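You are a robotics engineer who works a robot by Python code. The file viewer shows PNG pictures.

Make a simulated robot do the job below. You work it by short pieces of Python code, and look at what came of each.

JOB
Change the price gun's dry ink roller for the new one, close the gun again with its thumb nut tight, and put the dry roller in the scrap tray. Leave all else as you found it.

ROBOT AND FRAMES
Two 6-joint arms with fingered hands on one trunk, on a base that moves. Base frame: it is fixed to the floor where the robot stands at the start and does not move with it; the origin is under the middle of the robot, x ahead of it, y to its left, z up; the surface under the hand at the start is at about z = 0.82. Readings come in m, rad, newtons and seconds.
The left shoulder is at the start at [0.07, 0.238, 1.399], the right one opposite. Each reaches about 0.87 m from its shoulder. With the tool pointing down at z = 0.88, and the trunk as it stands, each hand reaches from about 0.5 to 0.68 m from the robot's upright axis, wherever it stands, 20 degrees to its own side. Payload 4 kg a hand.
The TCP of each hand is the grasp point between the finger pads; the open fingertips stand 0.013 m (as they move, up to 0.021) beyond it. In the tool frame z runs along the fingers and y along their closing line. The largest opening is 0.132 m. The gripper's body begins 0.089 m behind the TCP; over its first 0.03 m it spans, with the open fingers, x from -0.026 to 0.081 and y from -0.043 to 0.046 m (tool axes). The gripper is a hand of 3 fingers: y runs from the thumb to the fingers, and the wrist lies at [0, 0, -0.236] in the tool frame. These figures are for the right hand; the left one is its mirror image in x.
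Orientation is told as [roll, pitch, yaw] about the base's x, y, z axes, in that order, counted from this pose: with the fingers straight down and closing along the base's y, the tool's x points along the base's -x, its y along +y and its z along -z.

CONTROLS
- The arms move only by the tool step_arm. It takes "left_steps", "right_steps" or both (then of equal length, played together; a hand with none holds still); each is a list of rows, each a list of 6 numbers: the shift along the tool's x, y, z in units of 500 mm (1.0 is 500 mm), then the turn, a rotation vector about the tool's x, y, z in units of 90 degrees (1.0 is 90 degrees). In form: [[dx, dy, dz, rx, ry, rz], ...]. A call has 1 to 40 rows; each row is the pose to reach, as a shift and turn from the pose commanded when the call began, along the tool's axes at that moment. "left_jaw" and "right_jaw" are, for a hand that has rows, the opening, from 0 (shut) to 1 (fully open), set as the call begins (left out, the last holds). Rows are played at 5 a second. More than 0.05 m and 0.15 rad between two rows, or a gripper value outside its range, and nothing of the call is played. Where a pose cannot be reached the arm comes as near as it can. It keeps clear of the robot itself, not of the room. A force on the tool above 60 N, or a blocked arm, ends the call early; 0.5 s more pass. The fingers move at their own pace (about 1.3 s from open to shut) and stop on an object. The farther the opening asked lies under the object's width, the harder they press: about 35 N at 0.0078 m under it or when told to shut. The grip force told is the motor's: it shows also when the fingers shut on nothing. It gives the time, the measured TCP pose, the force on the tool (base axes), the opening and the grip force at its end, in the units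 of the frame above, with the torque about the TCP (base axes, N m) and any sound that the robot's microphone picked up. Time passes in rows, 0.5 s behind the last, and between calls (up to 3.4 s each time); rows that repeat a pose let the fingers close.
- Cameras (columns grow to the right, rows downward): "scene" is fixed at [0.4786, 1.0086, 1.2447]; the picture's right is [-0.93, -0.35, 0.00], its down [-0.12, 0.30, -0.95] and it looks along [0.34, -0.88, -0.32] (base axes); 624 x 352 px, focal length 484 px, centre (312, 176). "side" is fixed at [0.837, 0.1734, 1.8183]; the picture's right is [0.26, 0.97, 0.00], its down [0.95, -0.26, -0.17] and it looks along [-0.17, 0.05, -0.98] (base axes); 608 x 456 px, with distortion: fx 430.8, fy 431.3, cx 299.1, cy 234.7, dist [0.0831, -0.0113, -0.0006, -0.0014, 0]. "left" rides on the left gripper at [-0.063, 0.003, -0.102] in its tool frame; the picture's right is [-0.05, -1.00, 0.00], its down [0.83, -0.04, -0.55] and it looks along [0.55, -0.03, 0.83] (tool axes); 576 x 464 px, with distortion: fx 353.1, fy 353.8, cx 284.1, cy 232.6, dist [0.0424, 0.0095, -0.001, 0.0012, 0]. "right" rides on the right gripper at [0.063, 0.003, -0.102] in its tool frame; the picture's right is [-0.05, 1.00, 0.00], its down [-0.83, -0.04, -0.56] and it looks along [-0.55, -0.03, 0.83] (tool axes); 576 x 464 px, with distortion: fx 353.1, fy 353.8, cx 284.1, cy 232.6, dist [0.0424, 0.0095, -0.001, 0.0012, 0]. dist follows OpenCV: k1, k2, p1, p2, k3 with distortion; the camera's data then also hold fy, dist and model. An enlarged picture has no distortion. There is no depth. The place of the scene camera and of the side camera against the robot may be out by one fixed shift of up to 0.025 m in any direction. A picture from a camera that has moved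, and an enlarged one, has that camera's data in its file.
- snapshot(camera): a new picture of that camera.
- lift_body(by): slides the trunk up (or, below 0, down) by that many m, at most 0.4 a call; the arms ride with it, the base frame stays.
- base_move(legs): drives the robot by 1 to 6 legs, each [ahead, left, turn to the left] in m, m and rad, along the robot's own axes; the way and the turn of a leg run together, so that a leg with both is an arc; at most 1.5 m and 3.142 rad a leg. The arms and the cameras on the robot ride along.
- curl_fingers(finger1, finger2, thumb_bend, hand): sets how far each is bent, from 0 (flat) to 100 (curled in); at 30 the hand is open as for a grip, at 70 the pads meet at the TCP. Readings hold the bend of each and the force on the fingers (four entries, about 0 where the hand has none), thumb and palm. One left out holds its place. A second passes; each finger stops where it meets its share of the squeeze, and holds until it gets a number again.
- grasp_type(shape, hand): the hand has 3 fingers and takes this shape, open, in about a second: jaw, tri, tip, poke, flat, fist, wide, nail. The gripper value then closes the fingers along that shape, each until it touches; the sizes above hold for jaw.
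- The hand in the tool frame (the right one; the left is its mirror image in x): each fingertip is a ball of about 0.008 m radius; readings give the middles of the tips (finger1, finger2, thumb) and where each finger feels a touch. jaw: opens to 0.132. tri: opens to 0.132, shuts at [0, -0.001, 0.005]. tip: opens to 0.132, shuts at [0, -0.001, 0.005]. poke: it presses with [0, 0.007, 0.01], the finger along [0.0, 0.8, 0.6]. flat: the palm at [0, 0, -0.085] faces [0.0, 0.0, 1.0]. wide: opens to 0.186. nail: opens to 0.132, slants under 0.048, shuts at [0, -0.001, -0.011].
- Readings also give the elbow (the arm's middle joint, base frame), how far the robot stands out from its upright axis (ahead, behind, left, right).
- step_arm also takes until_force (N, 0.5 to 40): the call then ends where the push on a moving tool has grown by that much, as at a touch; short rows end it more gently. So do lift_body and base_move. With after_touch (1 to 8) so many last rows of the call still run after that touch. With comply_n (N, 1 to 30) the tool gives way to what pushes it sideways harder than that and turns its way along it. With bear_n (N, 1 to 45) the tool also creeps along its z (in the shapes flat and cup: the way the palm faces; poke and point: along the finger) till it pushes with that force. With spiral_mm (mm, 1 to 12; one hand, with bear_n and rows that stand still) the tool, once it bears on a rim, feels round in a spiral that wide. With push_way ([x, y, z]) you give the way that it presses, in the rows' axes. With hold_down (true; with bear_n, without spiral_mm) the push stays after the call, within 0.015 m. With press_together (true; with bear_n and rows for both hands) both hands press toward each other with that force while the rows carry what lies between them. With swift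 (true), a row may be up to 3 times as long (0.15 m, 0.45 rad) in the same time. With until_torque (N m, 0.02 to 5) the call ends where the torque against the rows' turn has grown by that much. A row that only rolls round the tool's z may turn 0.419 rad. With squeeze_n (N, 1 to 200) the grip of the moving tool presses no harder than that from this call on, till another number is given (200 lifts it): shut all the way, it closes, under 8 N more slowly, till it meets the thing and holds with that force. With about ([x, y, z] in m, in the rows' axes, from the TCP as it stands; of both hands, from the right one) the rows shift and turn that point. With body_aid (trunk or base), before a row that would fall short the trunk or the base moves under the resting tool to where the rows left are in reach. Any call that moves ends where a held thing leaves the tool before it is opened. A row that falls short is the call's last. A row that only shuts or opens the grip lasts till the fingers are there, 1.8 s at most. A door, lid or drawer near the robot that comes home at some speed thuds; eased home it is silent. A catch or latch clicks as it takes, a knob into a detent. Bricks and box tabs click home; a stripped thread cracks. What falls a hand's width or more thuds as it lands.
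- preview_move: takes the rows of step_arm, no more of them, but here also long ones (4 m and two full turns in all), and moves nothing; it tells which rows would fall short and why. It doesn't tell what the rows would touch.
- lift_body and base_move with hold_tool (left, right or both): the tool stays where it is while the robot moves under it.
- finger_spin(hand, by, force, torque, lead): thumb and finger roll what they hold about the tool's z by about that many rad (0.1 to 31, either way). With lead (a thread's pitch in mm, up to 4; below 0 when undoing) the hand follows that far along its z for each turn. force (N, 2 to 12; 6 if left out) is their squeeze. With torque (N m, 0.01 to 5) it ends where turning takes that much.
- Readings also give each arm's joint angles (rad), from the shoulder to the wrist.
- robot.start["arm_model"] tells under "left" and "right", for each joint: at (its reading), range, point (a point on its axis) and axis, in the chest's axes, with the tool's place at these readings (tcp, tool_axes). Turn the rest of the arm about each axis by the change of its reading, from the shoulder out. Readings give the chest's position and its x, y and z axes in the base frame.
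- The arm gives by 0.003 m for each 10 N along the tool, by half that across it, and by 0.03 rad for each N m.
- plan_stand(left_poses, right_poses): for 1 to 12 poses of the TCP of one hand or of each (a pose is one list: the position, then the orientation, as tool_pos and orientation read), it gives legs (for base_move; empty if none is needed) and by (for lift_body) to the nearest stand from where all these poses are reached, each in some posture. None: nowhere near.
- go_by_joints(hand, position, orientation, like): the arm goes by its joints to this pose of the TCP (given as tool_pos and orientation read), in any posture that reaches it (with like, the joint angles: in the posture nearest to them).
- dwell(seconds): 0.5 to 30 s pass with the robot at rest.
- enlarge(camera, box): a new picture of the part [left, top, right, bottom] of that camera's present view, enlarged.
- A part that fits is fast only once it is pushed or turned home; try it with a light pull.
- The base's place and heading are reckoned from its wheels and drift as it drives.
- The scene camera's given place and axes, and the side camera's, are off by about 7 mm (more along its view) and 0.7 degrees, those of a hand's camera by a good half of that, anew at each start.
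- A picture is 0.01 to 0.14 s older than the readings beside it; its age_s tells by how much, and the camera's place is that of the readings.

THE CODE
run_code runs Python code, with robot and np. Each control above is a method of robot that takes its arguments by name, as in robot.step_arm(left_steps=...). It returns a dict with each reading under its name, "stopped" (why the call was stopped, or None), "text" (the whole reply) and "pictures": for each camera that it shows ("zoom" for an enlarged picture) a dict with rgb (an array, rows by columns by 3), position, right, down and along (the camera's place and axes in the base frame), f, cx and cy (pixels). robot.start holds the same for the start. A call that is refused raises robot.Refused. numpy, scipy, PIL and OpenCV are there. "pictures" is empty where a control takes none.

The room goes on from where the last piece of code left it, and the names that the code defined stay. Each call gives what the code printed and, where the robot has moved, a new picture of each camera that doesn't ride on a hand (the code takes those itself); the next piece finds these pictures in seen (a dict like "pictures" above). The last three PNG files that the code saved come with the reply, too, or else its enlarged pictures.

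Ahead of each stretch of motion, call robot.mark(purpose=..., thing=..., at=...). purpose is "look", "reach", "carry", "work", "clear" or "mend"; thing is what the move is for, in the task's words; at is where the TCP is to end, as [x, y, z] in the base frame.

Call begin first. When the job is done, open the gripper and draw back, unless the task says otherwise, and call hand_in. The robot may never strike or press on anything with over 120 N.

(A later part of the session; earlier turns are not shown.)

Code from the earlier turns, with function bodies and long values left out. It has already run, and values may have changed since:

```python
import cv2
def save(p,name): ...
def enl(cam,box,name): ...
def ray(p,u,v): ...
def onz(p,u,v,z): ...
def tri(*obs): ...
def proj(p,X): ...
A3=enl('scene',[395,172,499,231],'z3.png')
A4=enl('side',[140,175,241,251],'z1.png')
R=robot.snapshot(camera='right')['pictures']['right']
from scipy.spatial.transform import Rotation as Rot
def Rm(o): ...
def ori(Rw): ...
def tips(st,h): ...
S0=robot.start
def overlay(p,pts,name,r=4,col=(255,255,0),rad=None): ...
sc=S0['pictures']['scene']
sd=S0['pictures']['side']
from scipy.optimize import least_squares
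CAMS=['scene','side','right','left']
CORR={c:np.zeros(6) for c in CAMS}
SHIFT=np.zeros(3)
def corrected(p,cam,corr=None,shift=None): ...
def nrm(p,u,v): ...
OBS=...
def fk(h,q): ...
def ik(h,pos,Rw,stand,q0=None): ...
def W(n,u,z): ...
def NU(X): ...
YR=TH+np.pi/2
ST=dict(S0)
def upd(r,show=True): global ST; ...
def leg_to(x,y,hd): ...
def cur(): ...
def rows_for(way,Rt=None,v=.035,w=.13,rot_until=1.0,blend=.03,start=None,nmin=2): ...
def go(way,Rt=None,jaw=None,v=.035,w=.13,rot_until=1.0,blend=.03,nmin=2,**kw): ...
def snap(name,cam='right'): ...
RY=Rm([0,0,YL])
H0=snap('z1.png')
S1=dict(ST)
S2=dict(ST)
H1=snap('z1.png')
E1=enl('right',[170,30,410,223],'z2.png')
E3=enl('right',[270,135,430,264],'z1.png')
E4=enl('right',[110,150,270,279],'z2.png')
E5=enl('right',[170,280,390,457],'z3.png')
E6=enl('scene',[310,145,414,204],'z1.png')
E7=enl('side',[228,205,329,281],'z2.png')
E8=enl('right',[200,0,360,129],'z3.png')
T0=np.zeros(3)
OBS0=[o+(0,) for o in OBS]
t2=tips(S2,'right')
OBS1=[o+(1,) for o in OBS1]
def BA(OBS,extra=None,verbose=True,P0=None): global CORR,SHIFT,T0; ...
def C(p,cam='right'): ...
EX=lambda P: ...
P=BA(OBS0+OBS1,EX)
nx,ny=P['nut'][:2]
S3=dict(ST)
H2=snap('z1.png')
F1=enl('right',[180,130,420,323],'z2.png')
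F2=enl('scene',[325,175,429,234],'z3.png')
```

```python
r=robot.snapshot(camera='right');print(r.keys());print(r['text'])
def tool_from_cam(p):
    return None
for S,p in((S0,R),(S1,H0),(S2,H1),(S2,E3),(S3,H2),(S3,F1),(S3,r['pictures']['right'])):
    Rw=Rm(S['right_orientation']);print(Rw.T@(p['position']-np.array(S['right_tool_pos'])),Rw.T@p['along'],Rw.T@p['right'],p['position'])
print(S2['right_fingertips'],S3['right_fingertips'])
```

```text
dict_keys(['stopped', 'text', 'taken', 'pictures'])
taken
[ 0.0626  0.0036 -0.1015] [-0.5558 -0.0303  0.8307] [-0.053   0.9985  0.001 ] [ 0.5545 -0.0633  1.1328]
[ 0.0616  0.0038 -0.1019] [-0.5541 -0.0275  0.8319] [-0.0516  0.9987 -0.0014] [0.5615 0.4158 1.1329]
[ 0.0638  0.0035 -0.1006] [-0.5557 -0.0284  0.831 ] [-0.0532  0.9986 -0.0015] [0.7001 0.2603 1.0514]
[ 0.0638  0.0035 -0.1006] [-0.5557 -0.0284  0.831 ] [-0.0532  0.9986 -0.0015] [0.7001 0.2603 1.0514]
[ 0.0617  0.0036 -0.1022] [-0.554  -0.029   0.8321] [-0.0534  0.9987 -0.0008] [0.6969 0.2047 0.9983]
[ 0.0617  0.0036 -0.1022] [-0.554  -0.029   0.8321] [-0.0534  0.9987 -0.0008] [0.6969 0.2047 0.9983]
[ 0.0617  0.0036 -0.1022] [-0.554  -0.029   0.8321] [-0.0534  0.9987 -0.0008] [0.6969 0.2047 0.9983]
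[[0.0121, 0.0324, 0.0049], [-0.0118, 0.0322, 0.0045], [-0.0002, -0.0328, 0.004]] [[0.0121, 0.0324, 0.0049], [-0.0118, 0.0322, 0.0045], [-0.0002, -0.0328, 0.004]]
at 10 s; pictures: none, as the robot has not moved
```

```python
def camM(p):
    M=np.array([p['right'],p['down'],p['along']],float).T;U,_,Vt=np.linalg.svd(M);return U@Vt
Rw_=Rm(S0['right_orientation']);MR=Rw_.T@camM(R);Mt=Rw_.T@(R['position']-np.array(S0['right_tool_pos']))
def toolpose(p):
    Rw=camM(p)@MR.T;return np.array(p['position'])-Rw@Mt,Rw
def rest(name=None,show=True):
    p=robot.snapshot(camera='right')['pictures']['right']
    if name: save(p,name)
    a,b=toolpose(p);ST['right_tool_pos']=a;ST['right_orientation']=ori(b)
    if show: print('rest',a,NU(a),ori(b))
    return p
def tipsp(p,S):
    a,b=toolpose(p);return a+np.array(S['right_fingertips'])@b.T
t2=tipsp(H1,S2);t3=tipsp(H2,S3)
for i,k in enumerate((0,1,2,0,1,2)):
    o=list(OBS1[i]);o[2]=t2[k];OBS1[i]=tuple(o)
OBS2=[('right',F1,'nut',207,162,1.2),('right',H2,'pin',316.5,30,.7),('right',H2,'roller',191.5,430,.7),('right',F1,'pegD',177,364,1.5),('right',H2,'b1',133,351,.7),('right',H2,'b3',373,341,.7),('right',H2,'tc',146,431,.7),('right',H2,'blk',166,384,1),
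('scene',F2,t3[0],154,109,2),('scene',F2,t3[1],194,90,2),('scene',F2,t3[2],336,146,2.5)]
OBS2=[o+(1,) for o in OBS2]
P=BA(OBS0+OBS1+OBS2,EX)
rest()
print(onz(C(F1),207,162,P['nut'][2]))
```

```text
cost 48.38158948324697 shift [-0.0134  0.0026 -0.0071] T0 [ 0.0036 -0.0006  0.0067]
scene [ 0.0003  0.0036 -0.0024  0.001   0.0064 -0.0035]
side [-0.0015  0.0002 -0.0058 -0.002   0.0044 -0.0108]
right [ 0.0052 -0.0001  0.0014 -0.0084  0.0088 -0.0003]
res 53 right nut [0.461  4.1609]
res 54 right pin [0.3642 2.8016]
res 77 right b3 [-0.8648 -1.8127]
b1 [0.5254 0.0449 0.8329] [0.4825 0.2127 0.8329]
b2 [0.608  0.2948 0.8326] [0.4797 0.4758 0.8326]
b3 [ 0.686  -0.0084  0.8333] [0.6517 0.2143 0.8333]
blk [0.5255 0.0036 0.8332] [0.496  0.1736 0.8332]
cBR [ 0.6739 -0.0793  0.8262] [0.6633 0.1433 0.8262]
cTL [0.9465 0.2717 1.0869] [0.8075 0.5637 1.0869]
cTR [ 0.8158 -0.1266  1.0868] [0.8128 0.1445 1.0868]
nut [0.673  0.146  0.8806] [0.5895 0.3561 0.8806]
pegA [0.6418 0.2109 0.8445] [0.5389 0.4074 0.8445]
pegB [0.7197 0.2168 0.8444] [0.6107 0.4382 0.8444]
pegC [0.6959 0.2499 0.8445] [0.5775 0.4619 0.8445]
pegD [0.6358 0.0805 0.8443] [0.5754 0.2821 0.8443]
pegE [0.5805 0.0455 0.8447] [0.5345 0.2311 0.8447]
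pin [0.7082 0.1887 0.871 ] [0.6089 0.408  0.871 ]
roller [ 0.5393 -0.0232  0.8574] [0.5178 0.1528 0.8574]
tc [ 0.4581 -0.065   0.8217] [0.4544 0.0869 0.8217]
tc2 [ 0.9695 -0.2332  0.8217] [0.9927 0.0934 0.8217]
white [0.7541 0.4848 0.9538] [0.5564 0.7029 0.9538]
yellow [0.7031 0.3416 0.8693] [0.5546 0.551  0.8693]
rest [0.6738 0.147  0.8964] [0.5898 0.3573 0.8964] [ 0.0049  0.0052 -1.9025]
[0.673  0.1456 0.8806]
at 10 s; pictures: none, as the robot has not moved
```

```python
NUT=np.array([.673,.1457,.880])
r=go([NUT],RY,v=.012,jaw=.30)
def hold(n=3,**kw): return upd(robot.step_arm(right_steps=[[0,0,0,0,0,0]]*n,**kw))
r=hold(1,right_jaw=0,squeeze_n=15)
print(r['right_fingertips'])
S4=dict(ST)
H3=rest('z1.png')
G1=enl('scene',[325,175,429,234],'z2.png')
```

```text
t 11.3 stop None | pos [0.6717 0.1447 0.8811] nu [0.5886 0.3545 0.8811] ori [-0.003, -0.004, -1.895] F [0.4, 0.0, 1.2] T [-0.01, 0.01, -0.01] w 0.0396 grip 0.0 ff [0.0, 0.1, 0.0, 0.1, 0.0, 0.0]
   > right joints allow a turn about the tool's z of: [2.269, -3.665]
t 12.8 stop None | pos [0.6713 0.1451 0.8808] nu [0.5881 0.3547 0.8808] ori [-0.004, -0.004, -1.897] F [-0.2, -0.1, 0.6] T [0.02, 0.03, -0.03] w 0.0212 grip 15.1 ff [5.0, 4.8, 0.0, 0.0, 9.9, 0.0]
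   > right joints allow a turn about the tool's z of: [2.269, -3.665]
[[0.012, 0.0169, 0.0052], [-0.0116, 0.016, 0.0049], [0.0004, -0.0197, 0.0042]]
rest [0.6725 0.1442 0.8799] [0.5895 0.3542 0.8799] [-0.0028 -0.0013 -1.8964]
at 13 s; pictures: scene, side, z1.png, z2.png
```

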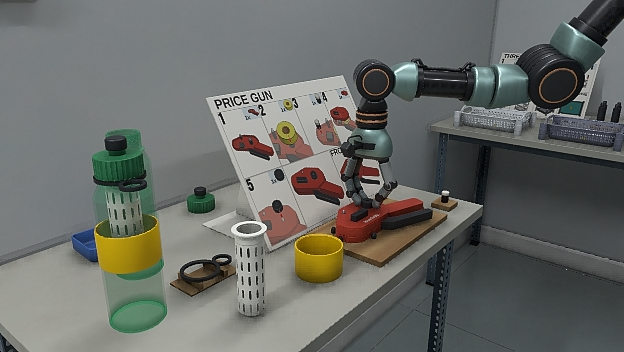

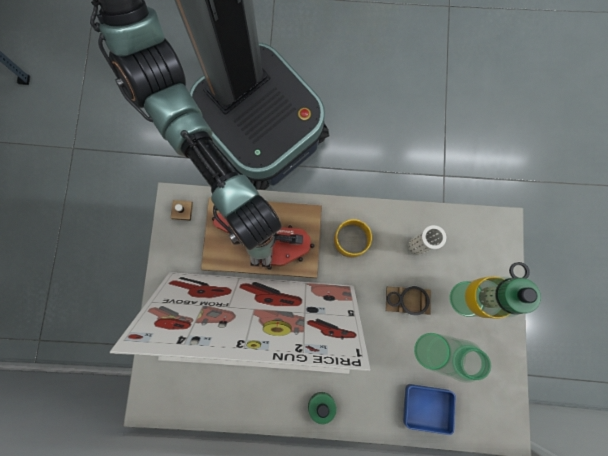

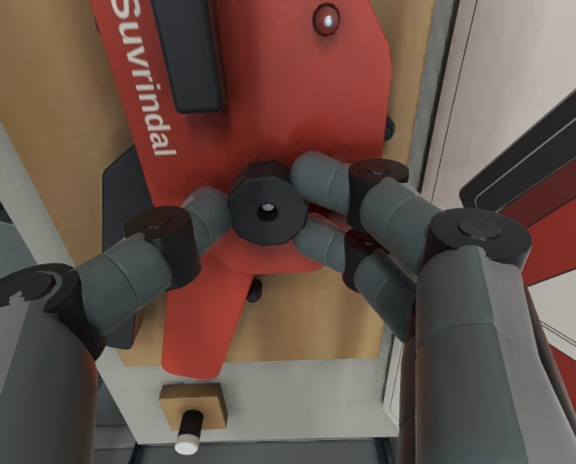

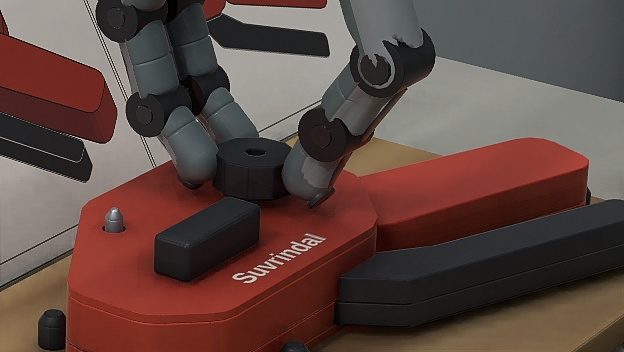

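```python
CMD=[np.array([.6718,.1447,.8806]),Rm([-.0033,-.003,-1.896])]
NUTPOSE=[CMD[0].copy(),CMD[1].copy()]
def cur(): return CMD[0].copy(),CMD[1].copy()
def play(rows,**kw):
    r=upd(robot.step_arm(right_steps=rows,**kw))
    if r['stopped'] or any(k in kw for k in('bear_n','comply_n')):
        CMD[0]=np.array(r['right_tool_pos']);CMD[1]=Rm(r['right_orientation']);print('CMD resynced')
    else:
        l=np.array(rows[-1]);CMD[0]=CMD[0]+CMD[1]@l[:3]*.5;CMD[1]=CMD[1]@Rot.from_rotvec(l[3:]*np.pi/2).as_matrix()
    return r
def go(way,Rt=None,jaw=None,v=.035,w=.13,rot_until=1.0,blend=.03,nmin=2,tail=0,**kw):
    rows=rows_for(way,Rt,v,w,rot_until,blend,nmin=nmin);rows+=[rows[-1]]*tail
    if jaw is not None: kw['right_jaw']=float(jaw)
    return play(rows,**kw)
robot.mark(purpose='work',thing='thumb nut',at=CMD[0].tolist())
rows=[[0,0,0,0,0,-a/(np.pi/2)] for a in(.04,.08,.12,.15,.15,.15)]
r=play(rows,until_torque=.45)
print(r['right_fingertips'])
H4=snap('z1.png');G2=enl('scene',[325,175,429,234],'z2.png')
```

```text
t 14.1 stop None | pos [0.6722 0.1454 0.88  ] nu [0.5889 0.3553 0.88  ] ori [0.001, -0.006, -1.753] F [0.1, -0.1, 0.0] T [-0.06, -0.01, -0.08] w 0.0201 grip 15.3 ff [6.8, 7.0, 0.0, 0.0, 13.1, 0.0]
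   > right joints allow a turn about the tool's z of: [2.443, -3.491]
[[0.0115, 0.0162, 0.0051], [-0.0116, 0.016, 0.0049], [0.0004, -0.0197, 0.0042]]
at 14 s; pictures: scene, side, z1.png, z2.png
```

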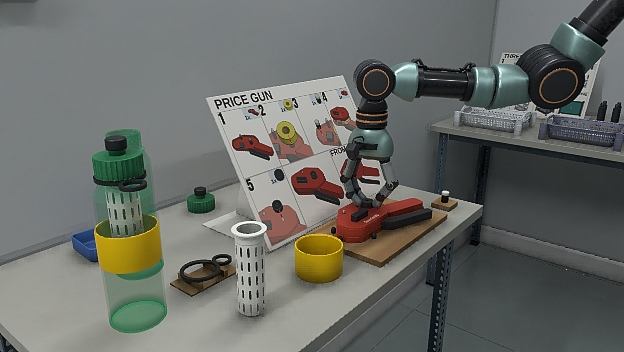

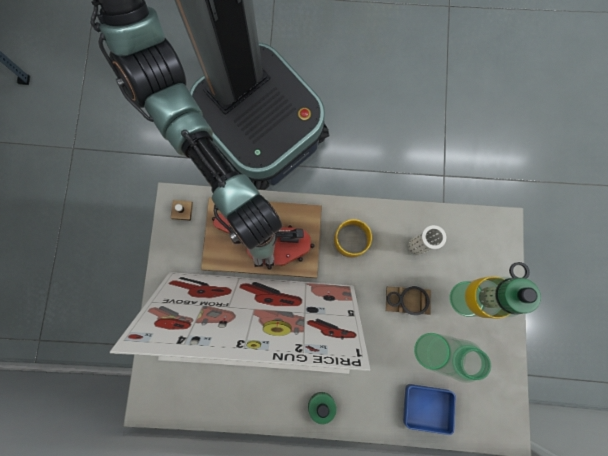

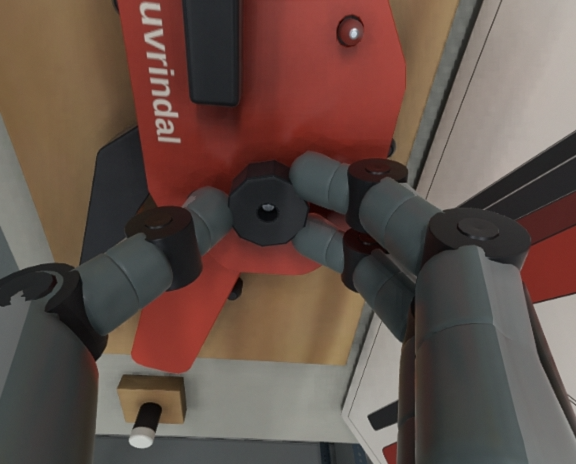

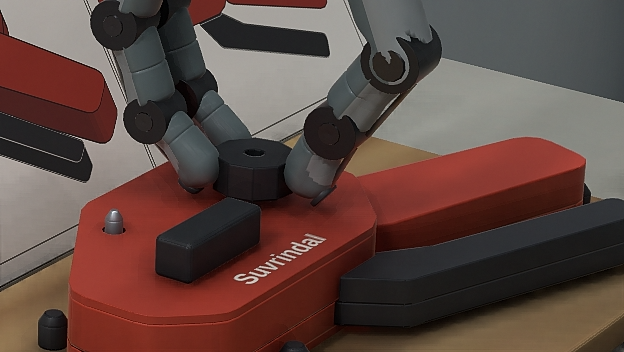

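```python
r=upd(robot.finger_spin(hand='right',by=-9.4,force=7,lead=-1.25))
print(r['right_fingertips'],[k for k in r if k not in ST or k not in S0])
H5=rest('z1.png');G3=enl('scene',[325,175,429,234],'z2.png')
```

```text
t 50.6 stop None | pos [0.6734 0.1456 0.8829] nu [0.5899 0.3559 0.8829] ori [0.004, 0.006, 1.371] F [0.2, 0.2, 1.1] T [0.02, 0.04, 0.03] w 0.0305 grip 0.0 ff [0.1, 0.0, 0.1, 0.0, 0.0, 0.0]
   > fingers rolled: -9.407
   > strokes: 4
[[0.0119, 0.0231, 0.0053], [-0.0115, 0.0224, 0.0053], [0.0002, -0.0248, 0.0046]] ['left_mean force', 'right_mean force', 'fingers rolled', 'strokes']
rest [0.6754 0.1454 0.8836] [0.5919 0.3564 0.8836] [0.0033 0.0091 1.3726]
at 51 s; pictures: scene, side, z1.png, z2.png
```

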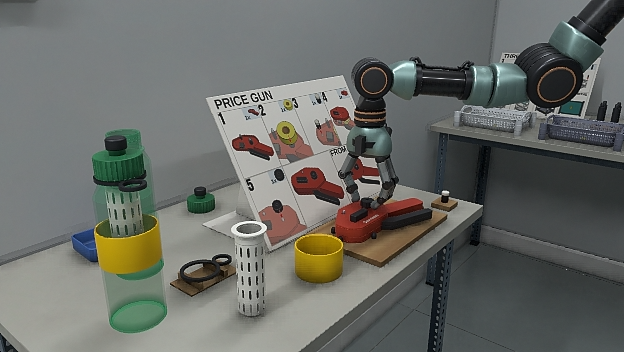

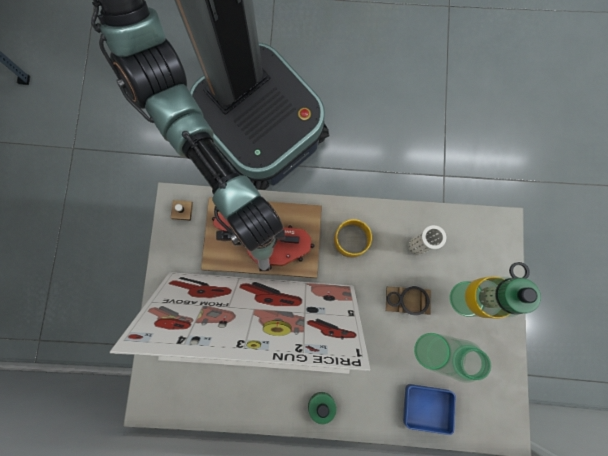

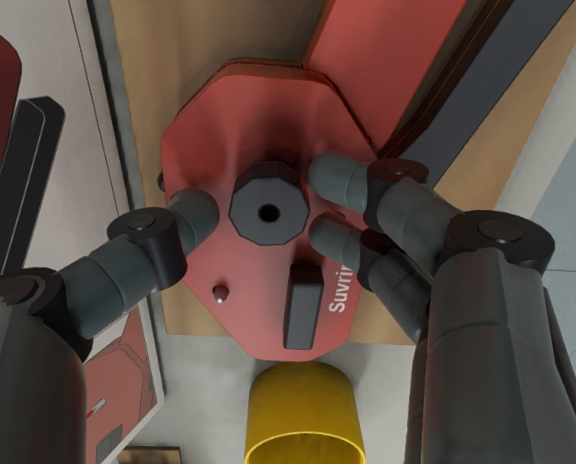

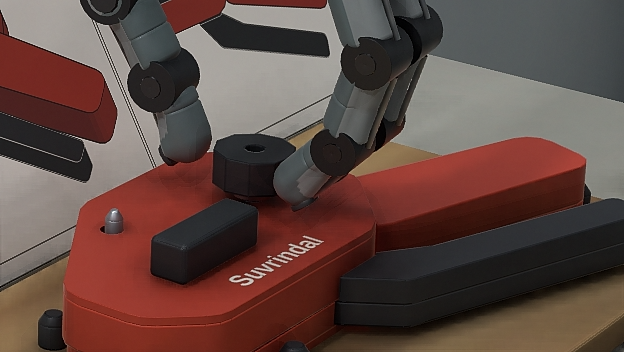

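```python
CMD=[np.array([.6738,.1455,.8829]),Rm([.003,.006,1.372])]
def yaw_rows(dyaw,dz=0,step=.40,base=None):
    # pure roll about the tool's z (dyaw>0: anticlockwise from above), rising dz over the stroke
    n=int(np.ceil(abs(dyaw)/step))+1
    s=np.r_[.5,np.ones(n-2),.5].cumsum();s/=s[-1]
    b=np.zeros(3) if base is None else np.array(base)
    return [[float(b[0]/.5),float(b[1]/.5),float((b[2]-dz*t)/.5),0,0,float(-dyaw*t/(np.pi/2))] for t in s]
def back_rows(dyaw,lift=.008,end=(0,0,0)):
    rows=[[0,0,-lift/.5,0,0,0]]+yaw_rows(dyaw,0,base=[0,0,-lift])
    l=list(rows[-1]);l[:3]=[e/.5 for e in end]
    return rows+[l]
robot.mark(purpose='work',thing='thumb nut',at=CMD[0].tolist())
rows=back_rows(-5.25)
print(robot.preview_move(right_steps=rows)['text'])
r=play(rows)
H6=snap('z1.png');print(toolpose(H6)[0],CMD[0],ori(CMD[1]))
G4=enl('scene',[325,175,429,234],'z2.png')
```

```text
every row is in reach
right fingertips at the last pose, as now bent (base frame): [[0.668, 0.12, 0.878], [0.65, 0.136, 0.877], [0.691, 0.164, 0.879]]
t 54.5 stop None | pos [0.6737 0.1462 0.8821] nu [0.59   0.3565 0.8821] ori [0.009, -0.001, 2.405] F [0.3, -0.1, 0.8] T [0.01, 0.0, 0.01] w 0.0305 grip 0.1 ff [0.0, 0.0, 0.1, 0.0, 0.0, 0.0]
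   > right joints allow a turn about the tool's z of: [0.175, -5.585]
[0.6741 0.1448 0.8814] [0.6738 0.1455 0.8829] [0.0067 0.0005 2.4052]
at 54 s; pictures: scene, side, z1.png, z2.png
```

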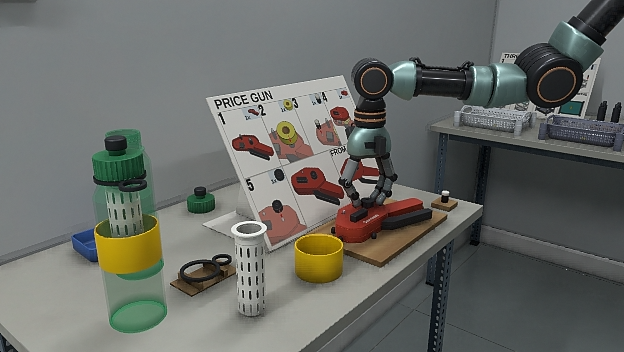

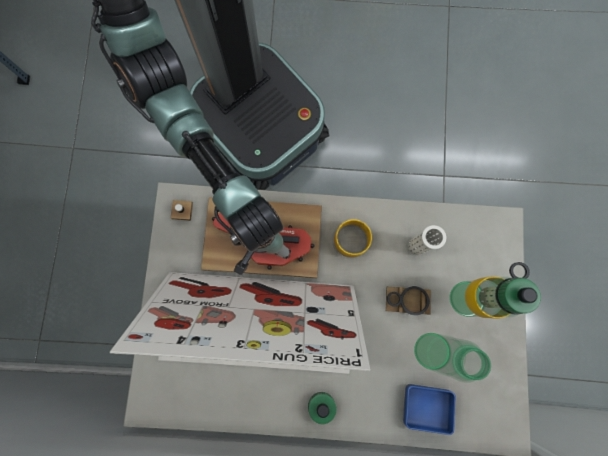

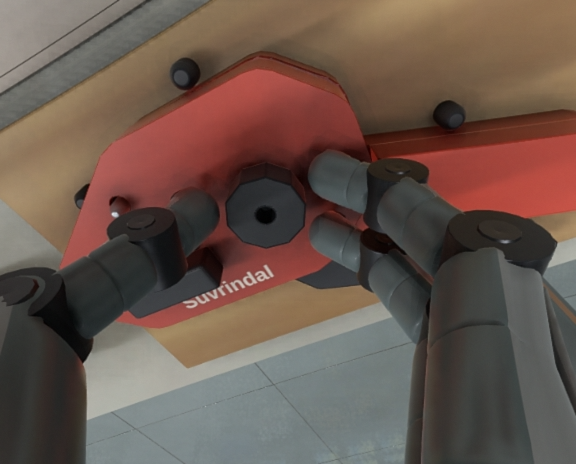

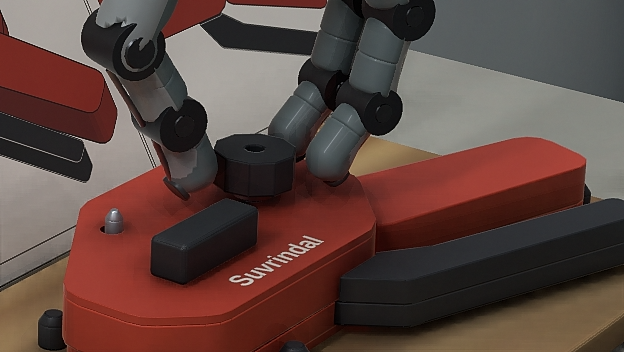

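```python
def undo_stroke(d=5.3,pull=.001,sq=9,pitch=.001):
    rows=[[0]*6]+yaw_rows(d,pitch*d/(2*np.pi))
    l=list(rows[-1]);l[2]-=pull/.5
    return play(rows+[l]*3,right_jaw=0,squeeze_n=sq)
r=undo_stroke()
print(r['right_mean force'],r['right_fingertips'])
H7=snap('z1.png');G5=enl('scene',[325,175,429,234],'z2.png')
```

```text
t 59.8 stop None | pos [0.6739 0.1453 0.8844] nu [0.5905 0.3558 0.8844] ori [0.004, 0.01, 1.419] F [-0.9, 0.7, -3.0] T [0.03, 0.06, 0.0] w 0.0198 grip 9.3 ff [4.1, 6.0, 0.0, 0.0, 6.8, 0.0]
   > right joints allow a turn about the tool's z of: [5.585, -0.349]
[-0.91, 0.13, -0.52] [[0.0124, 0.016, 0.0056], [-0.0123, 0.0147, 0.0052], [-0.0001, -0.0186, 0.0042]]
at 60 s; pictures: scene, side, z1.png, z2.png
```

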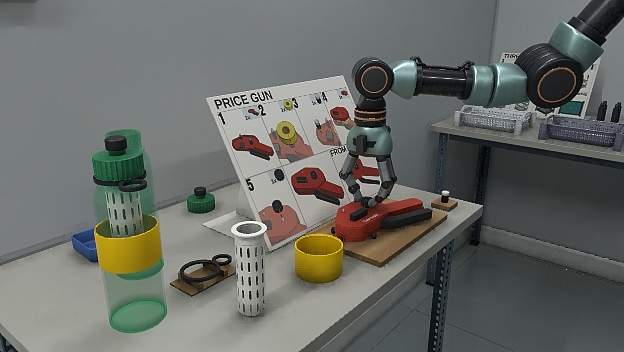

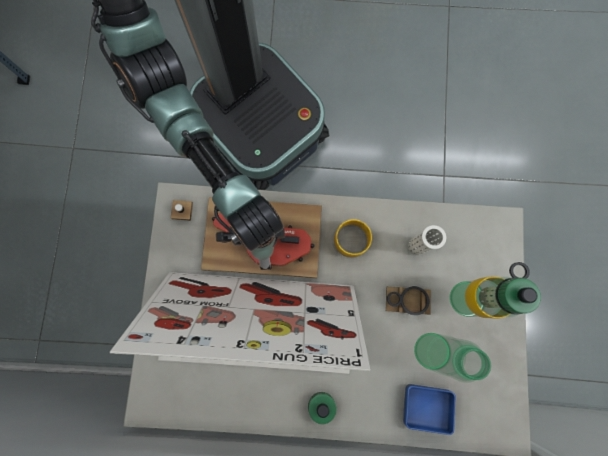

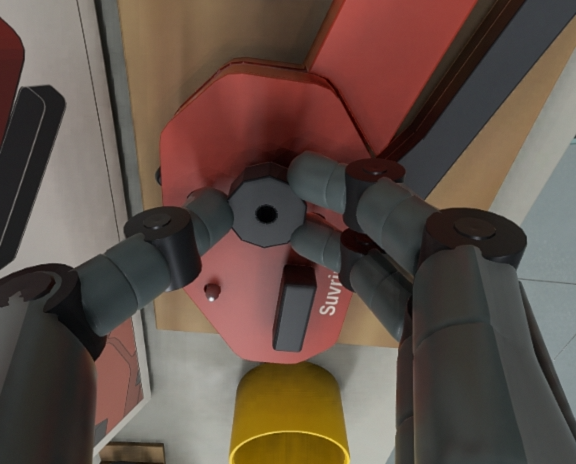

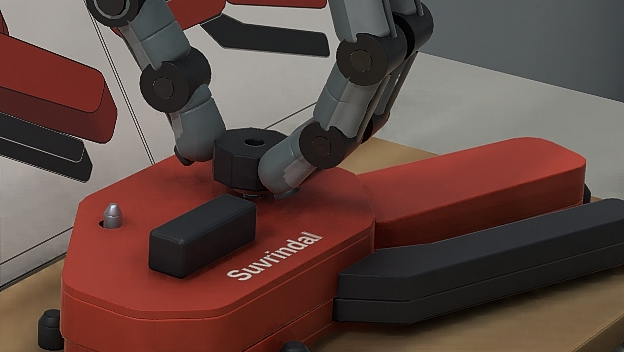

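```python
def rewind(d=5.3,pull=.001,lift=.007,jaw=.235):
    rows=[[0,0,pull/.5,0,0,0]]*2+back_rows(-d,lift-pull,end=(0,0,pull))
    return play(rows,right_jaw=jaw)
r=rewind()
G6=enl('scene',[325,175,429,234],'z1.png')
r=undo_stroke()
print(r['right_mean force'],CMD[0])
H8=snap('z3.png');G7=enl('scene',[325,175,429,234],'z2.png')
```

```text
t 64.8 stop None | pos [0.674  0.1454 0.8839] nu [0.5906 0.3559 0.8839] ori [0.006, -0.004, 2.403] F [0.0, 0.5, 0.4] T [-0.03, 0.0, 0.01] w 0.0299 grip 0.2 ff [0.0, 0.0, 0.0, 0.1, 0.1, 0.0]
   > right joints allow a turn about the tool's z of: [0.175, -5.585]
t 69.2 stop None | pos [0.674  0.1449 0.8847] nu [0.5907 0.3554 0.8847] ori [0.011, 0.005, 1.418] F [-1.4, -1.8, -1.5] T [0.0, 0.04, -0.03] w 0.018 grip 8.8 ff [4.4, 5.8, 0.0, 0.0, 7.9, 0.0]
   > right joints allow a turn about the tool's z of: [5.585, -0.349]
[-1.36, -1.48, -1.16] [0.6738 0.1455 0.8856]
at 69 s; pictures: scene, side, z1.png, z3.png, z2.png
```

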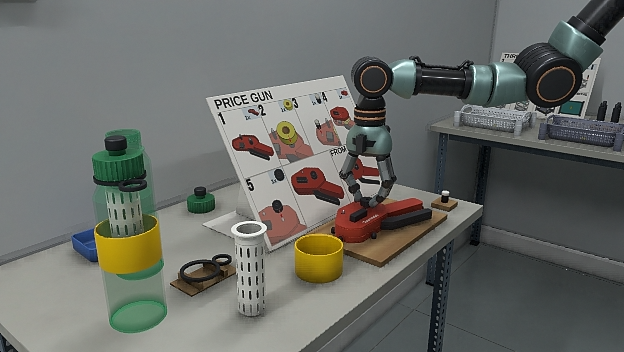

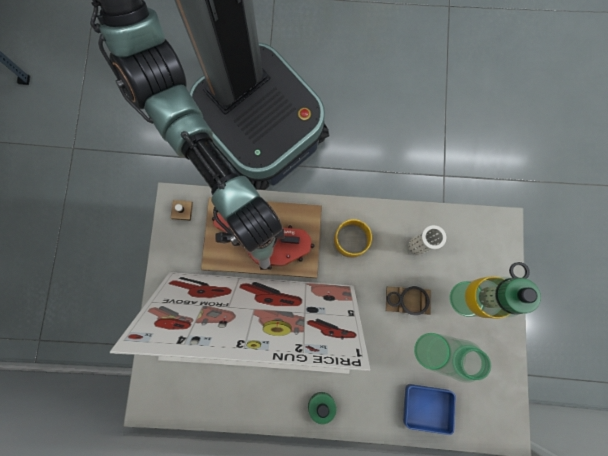

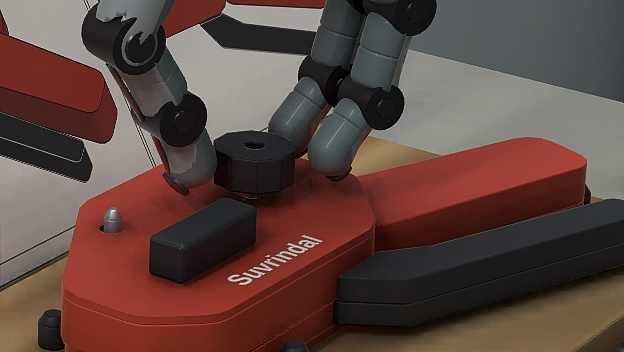

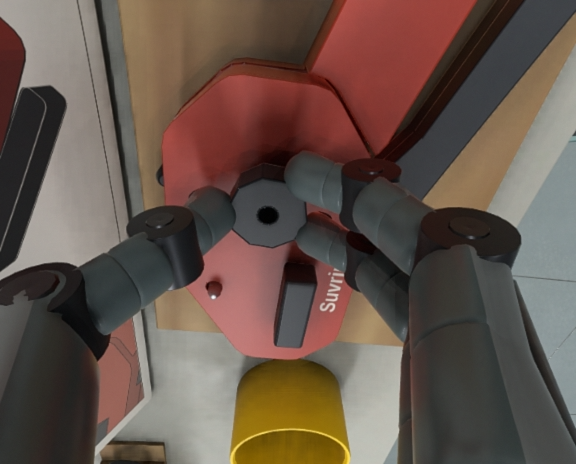

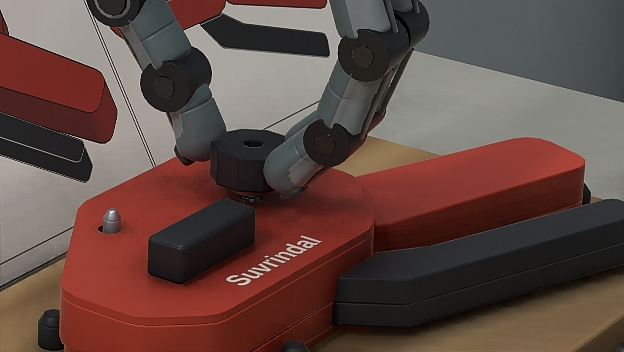

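```python
print(ST['right_fingertips'])
r=rewind()
G8=enl('scene',[325,175,429,234],'z1.png')
J1=enl('right',[218,165,318,246],'z2.png')
def hole(p,box=(218,165,318,246)):
    g=cv2.GaussianBlur(p['rgb'].astype(float).mean(2),(0,0),3);h,w=g.shape
    sub=g[h//2-70:h//2+110,w//2-90:w//2+90];m=sub<(sub.min()+.45*(np.median(sub)-sub.min()))
    n,lab,stt,cen=cv2.connectedComponentsWithStats(m.astype(np.uint8));k=1+np.argmax(stt[1:,4])
    return cen[k]+[w//2-90,h//2-70]
def intool(p,u,v,zt):
    a,b=toolpose(p);o,d=ray(C(p),u,v);o=b.T@(o-a);d=b.T@d;return o+d*(zt-o[2])/d[2]
c=hole(J1);print(c,intool(J1,*c,0.0),intool(H3,267.5,211.5,0),intool(H5,268.7,213,0),intool(H6,265.3,214.7,0),CMD[0])
```

```text
[[0.0116, 0.0147, 0.0056], [-0.0124, 0.0178, 0.0049], [0.0002, -0.0189, 0.0042]]
t 74.2 stop None | pos [0.6735 0.1454 0.8856] nu [0.5901 0.3557 0.8856] ori [0.006, -0.005, 2.402] F [0.5, -0.1, 0.0] T [0.04, 0.01, -0.01] w 0.0309 grip 0.1 ff [0.0, 0.0, 0.0, 0.0, 0.1, 0.0]
   > right joints allow a turn about the tool's z of: [0.175, -5.585]
[262.1791 277.9661] [ 0.0011 -0.0004 -0.    ] [0.0019 0.001  0.    ] [0.0013 0.0014 0.    ] [0.0007 0.0002 0.    ] [0.6738 0.1455 0.8846]
at 74 s; pictures: scene, side, z1.png, z2.png
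```

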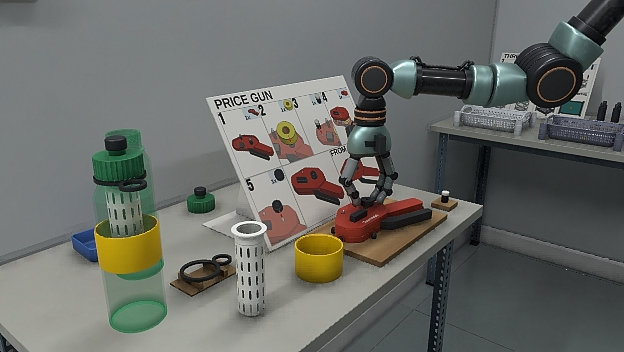

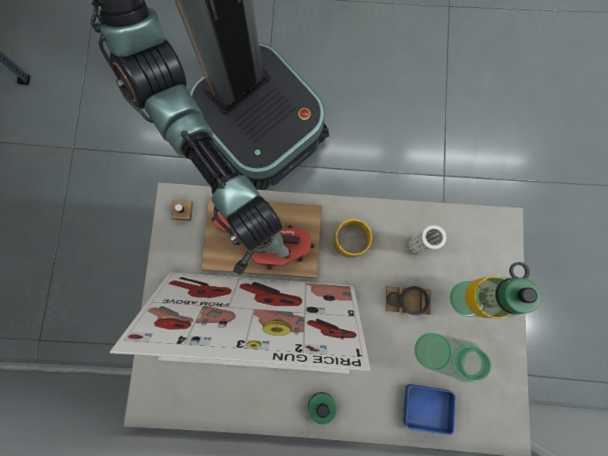

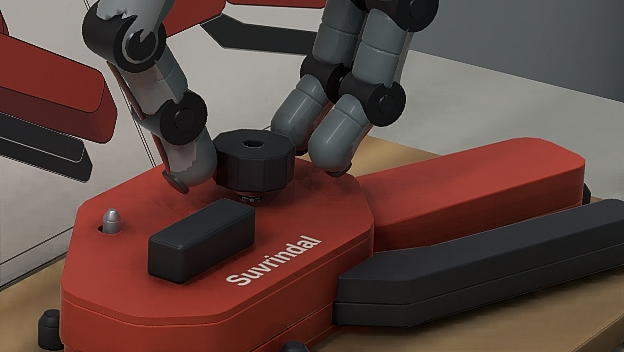

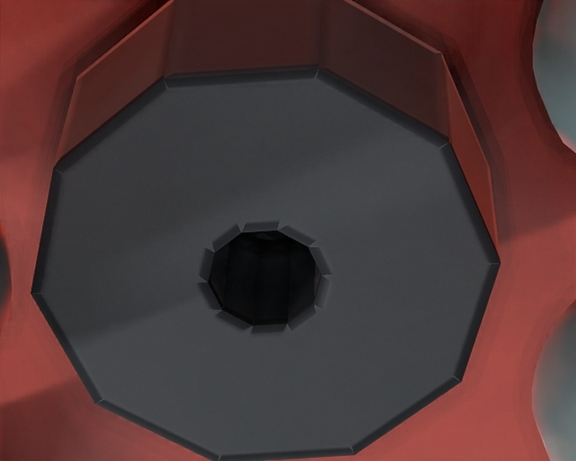

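```python
def undo_stroke(d=5.3,pull=.001,sq=9,pitch=.001,off=(0,0,0)):
    b=np.array(off,float)
    first=[float(x) for x in np.r_[b/.5,0,0,0]]
    rows=[first]*(1 if not b.any() else 3)+yaw_rows(d,pitch*d/(2*np.pi),base=b)
    l=list(rows[-1]);l[2]-=pull/.5
    return play(rows+[l]*3,right_jaw=0,squeeze_n=sq)
r=undo_stroke(off=(-.001,-.0009,.0003))
print(r['right_mean force'],CMD[0],r['right_fingertips'])
H9=snap('z3.png');G9=enl('scene',[325,175,429,234],'z2.png')
```

```text
t 78.9 stop None | pos [0.6743 0.1455 0.8879] nu [0.5908 0.3561 0.8879] ori [0.005, 0.005, 1.422] F [0.1, -0.8, -0.2] T [-0.01, 0.01, -0.05] w 0.0182 grip 6.2 ff [4.3, 2.1, 0.1, 0.0, 6.0, 0.1]
   > right joints allow a turn about the tool's z of: [5.585, -0.349]
[0.25, -0.96, -1.23] [0.6737 0.1469 0.8861] [[0.0122, 0.0171, 0.006], [-0.0117, 0.0158, 0.0051], [-0.0001, -0.0194, 0.0038]]
at 79 s; pictures: scene, side, z3.png, z2.png
```

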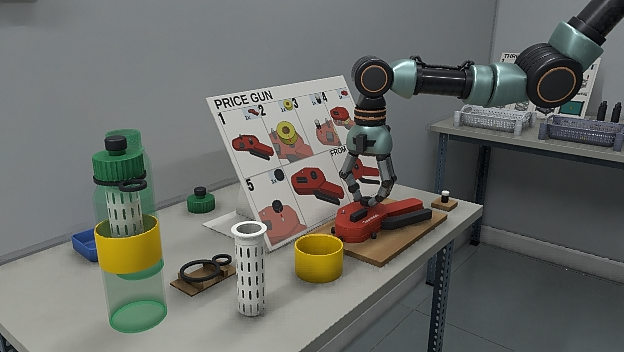

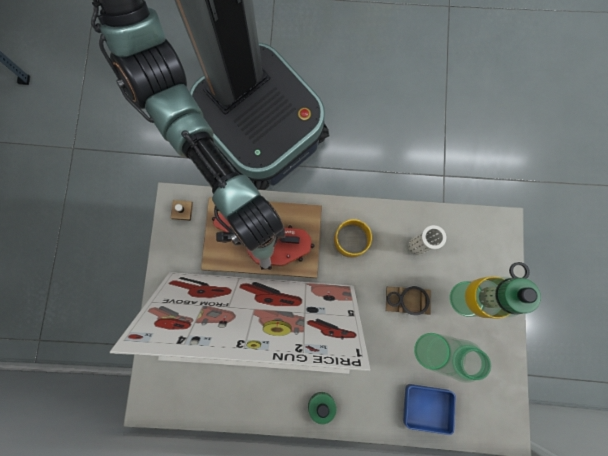

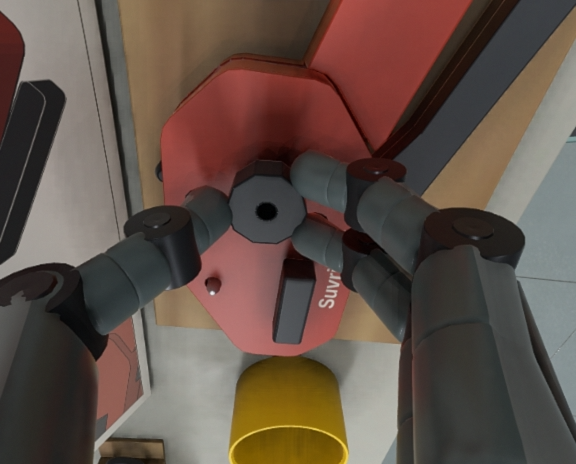

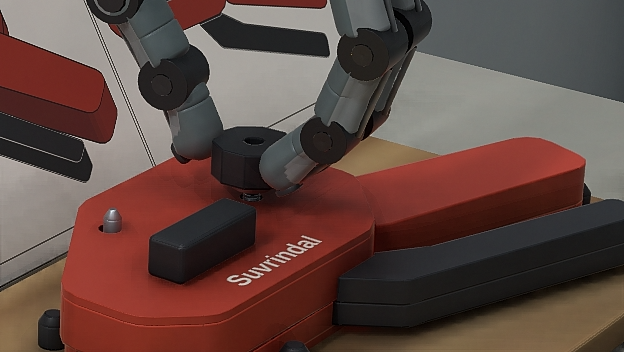

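```python
turns=25.5
for k in range(3):
    rewind()
    r=undo_stroke();turns+=5.3
    print(k,turns/6.283,'meanF',r['right_mean force'],CMD[0],r['right_fingertips'])
    G=enl('scene',[340,190,392,219],'z%d.png'%(k+1))
    if r['stopped'] or r['right_mean force'][2]>-.45: break
```

```text
t 84.2 stop None | pos [0.6745 0.1471 0.8849] nu [0.5905 0.3577 0.8849] ori [0.011, -0.001, 2.406] F [0.5, -0.2, -0.5] T [0.0, -0.02, 0.0] w 0.0302 grip 0.1 ff [0.0, 0.0, 0.1, 0.0, 0.0, 0.0]
   > right joints allow a turn about the tool's z of: [0.175, -5.585]
t 89.7 stop None | pos [0.6731 0.1455 0.886 ] nu [0.5897 0.3557 0.886 ] ori [0.005, 0.007, 1.426] F [0.1, 1.1, 0.2] T [0.05, 0.04, 0.02] w 0.0182 grip 8.2 ff [4.4, 4.9, 0.0, 0.0, 7.9, 0.0]
   > right joints allow a turn about the tool's z of: [5.585, -0.349]
0 4.902116823173643 meanF [0.02, -0.27, -0.32] [0.6737 0.1469 0.887 ] [[0.0131, 0.0163, 0.0038], [-0.0113, 0.017, 0.0046], [-0.0009, -0.0179, 0.0037]]
at 90 s; pictures: scene, side, z1.png
```

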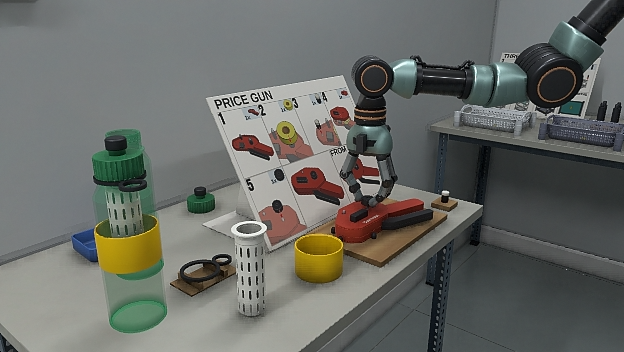

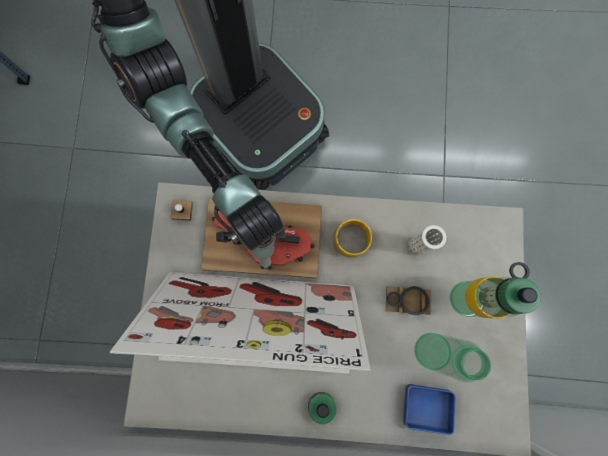

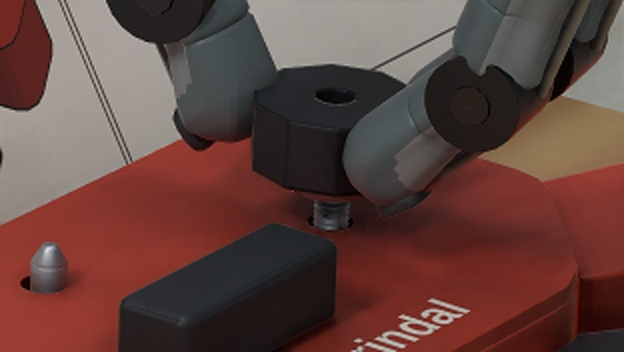

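```python
Ga=enl('scene',[325,175,429,234],'z1.png')
NUTFREE=[CMD[0].copy(),CMD[1].copy()]
r=play([[0,0,-d/.5,0,0,0] for d in(.001,.002,.0025,.0025,.0025)])
print(r['right_mean force'])
Gb=enl('scene',[325,175,429,234],'z2.png');H10=snap('z3.png')
```

```text
t 90.8 stop None | pos [0.6735 0.1465 0.8887] nu [0.5897 0.3568 0.8887] ori [0.005, 0.007, 1.426] F [0.0, 0.6, -0.1] T [0.01, 0.02, -0.03] w 0.018 grip 8.8 ff [4.3, 5.5, 0.1, 0.0, 8.3, 0.1]
   > right joints allow a turn about the tool's z of: [5.585, -0.349]
[0.01, 0.04, -0.08]
at 91 s; pictures: scene, side, z1.png, z2.png, z3.png
```

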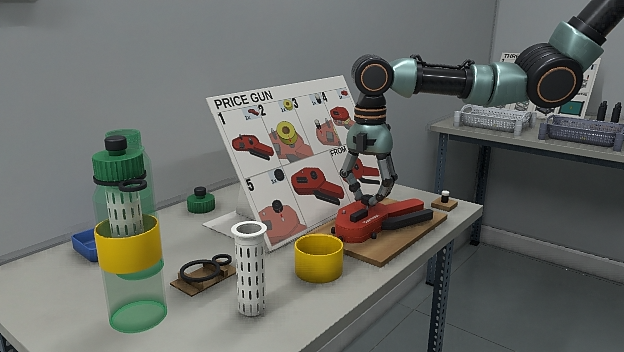

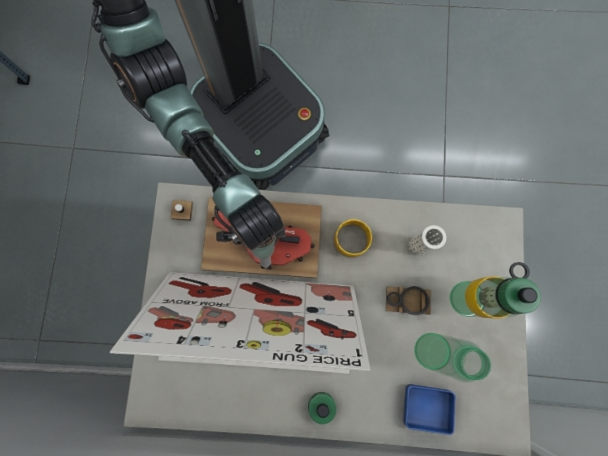

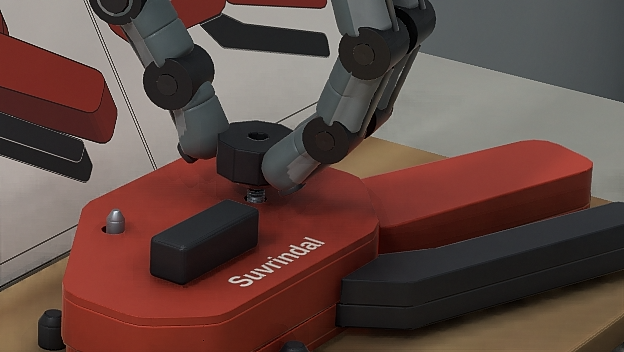

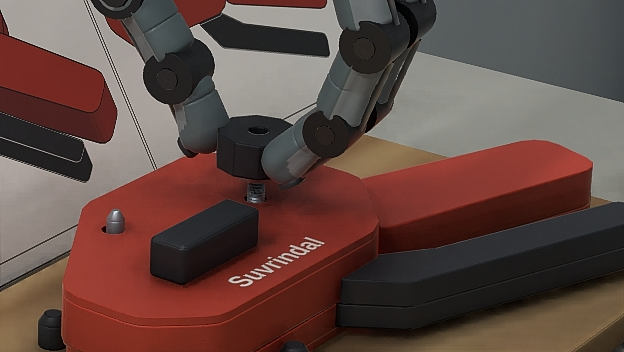

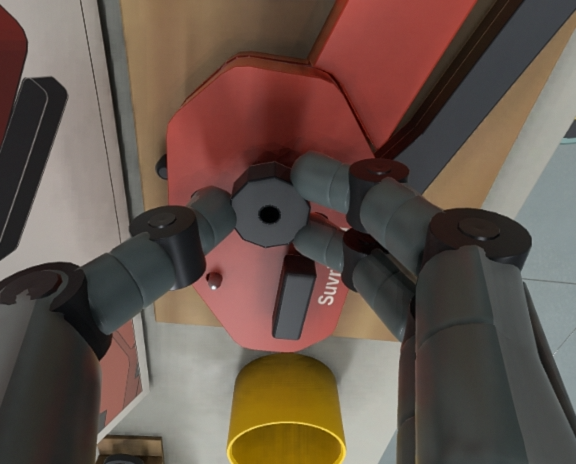

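```python
RYR=Rm([0,0,YR])
NP=W(.617,.252,.8498)
robot.mark(purpose='carry',thing='thumb nut',at=NP.tolist())
p0=CMD[0].copy()
r=go([[p0[0],p0[1],.915],[NP[0],NP[1],.915],[NP[0],NP[1],.856]],RYR,v=.025,blend=.015)
K1=snap('z1.png')
r=play([[0,0,d/.5,0,0,0] for d in np.arange(.001,.0101,.001)],until_force=1.5)
K2=snap('z2.png');G=enl('scene',[340,170,444,229],'z3.png')
```

```text
t 93.4 stop None | pos [0.6647 0.0381 0.8552] nu [0.6165 0.2514 0.8552] ori [0.002, -0.001, 1.239] F [-0.3, 0.0, 0.7] T [-0.01, 0.0, 0.04] w 0.018 grip 8.9 ff [4.4, 5.4, 0.1, 0.1, 8.1, 0.1]
   > right joints allow a turn about the tool's z of: [5.411, -0.349]
t 95.6 stop stopped in row 9 (right hand): the force on the tool changed by as much as was asked; the commanded pose now lies on the row's line, as far along as the tool got | pos [0.6667 0.0371 0.8493] nu [0.6187 0.2511 0.8493] ori [0.002, -0.001, 1.239] F [0.0, 1.1, 0.1] T [0.0, 0.0, 0.0] w 0.0185 grip 8.6 ff [4.4, 5.6, 0.0, 0.0, 8.3, 0.0]
   > right joints allow a turn about the tool's z of: [5.411, -0.349]
   > stopped in row 9 (right hand): the force on the tool changed by as much as was asked; the commanded pose now lies on the row's line, as far along as the tool got
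CMD resynced
at 96 s; pictures: scene, side, z1.png, z2.png, z3.png
```

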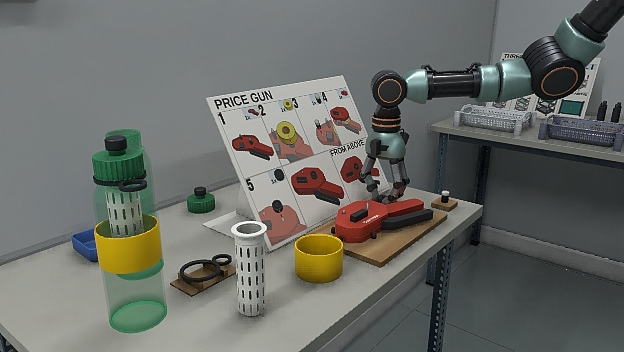

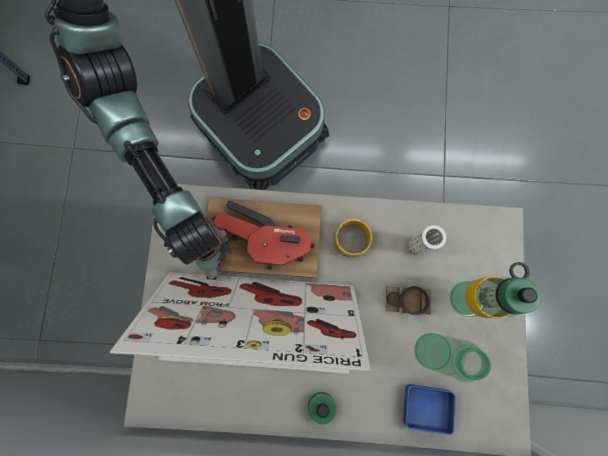

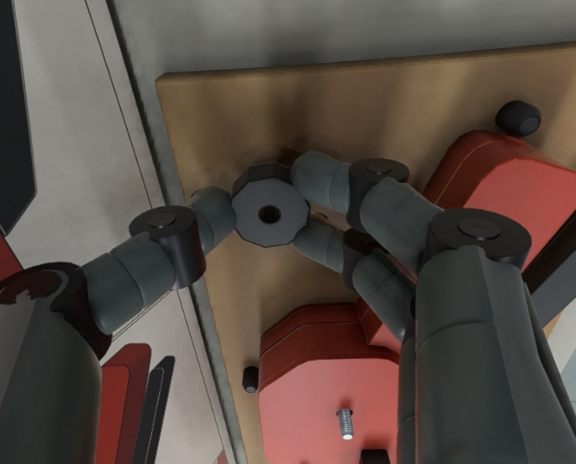

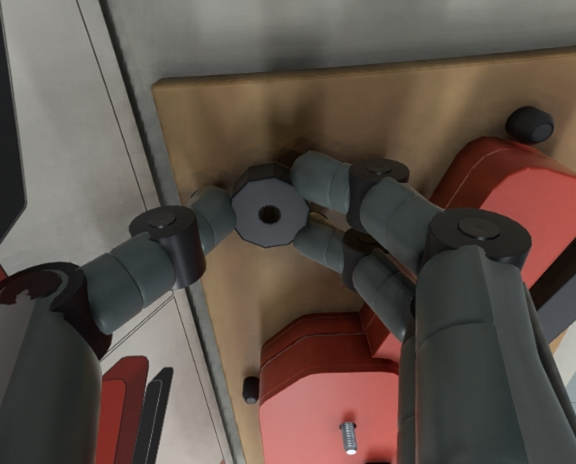

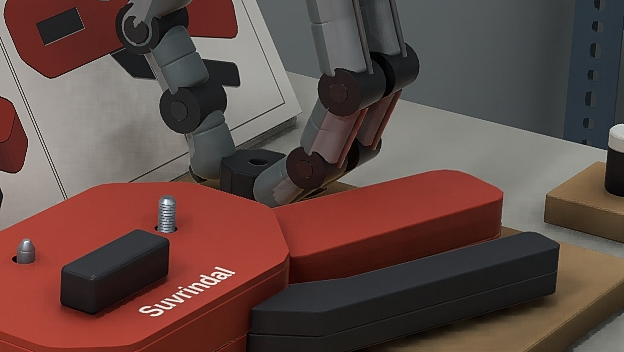

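```python
CMD[0]=np.array([NP[0],NP[1],.8492]);CMD[1]=RYR.copy();NUTPARK=CMD[0].copy()
def play(rows,**kw):
    r=upd(robot.step_arm(right_steps=rows,**kw))
    l=np.array(rows[-1])
    if any(k in kw for k in('bear_n','comply_n')):
        CMD[0]=np.array(r['right_tool_pos']);CMD[1]=Rm(r['right_orientation']);print('CMD resynced')
    elif r['stopped']:
        A=np.vstack([np.zeros(6),np.array(rows)]);D=np.vstack([A[i]+(A[i+1]-A[i])*t for i in range(len(A)-1) for t in np.linspace(0,1,21)])
        m=CMD[1].T@(np.array(r['right_tool_pos'])-CMD[0]);Rr=Rot.from_matrix(CMD[1].T@Rm(r['right_orientation']))
        e=np.linalg.norm(D[:,:3]*.5-m,axis=1)**2+(.15*(Rot.from_rotvec(D[:,3:]*np.pi/2).inv()*Rr).magnitude())**2
        l=D[np.argmin(e)];CMD[0]=CMD[0]+CMD[1]@l[:3]*.5;CMD[1]=CMD[1]@Rot.from_rotvec(l[3:]*np.pi/2).as_matrix();print('CMD on line',CMD[0],'miss',e.min()**.5)
    else:
        CMD[0]=CMD[0]+CMD[1]@l[:3]*.5;CMD[1]=CMD[1]@Rot.from_rotvec(l[3:]*np.pi/2).as_matrix()
    return r
M1=enl('scene',[325,188,429,247],'z1.png')
M2=enl('side',[228,205,329,281],'z2.png')
```

```text
at 96 s; pictures: z1.png, z2.png
```

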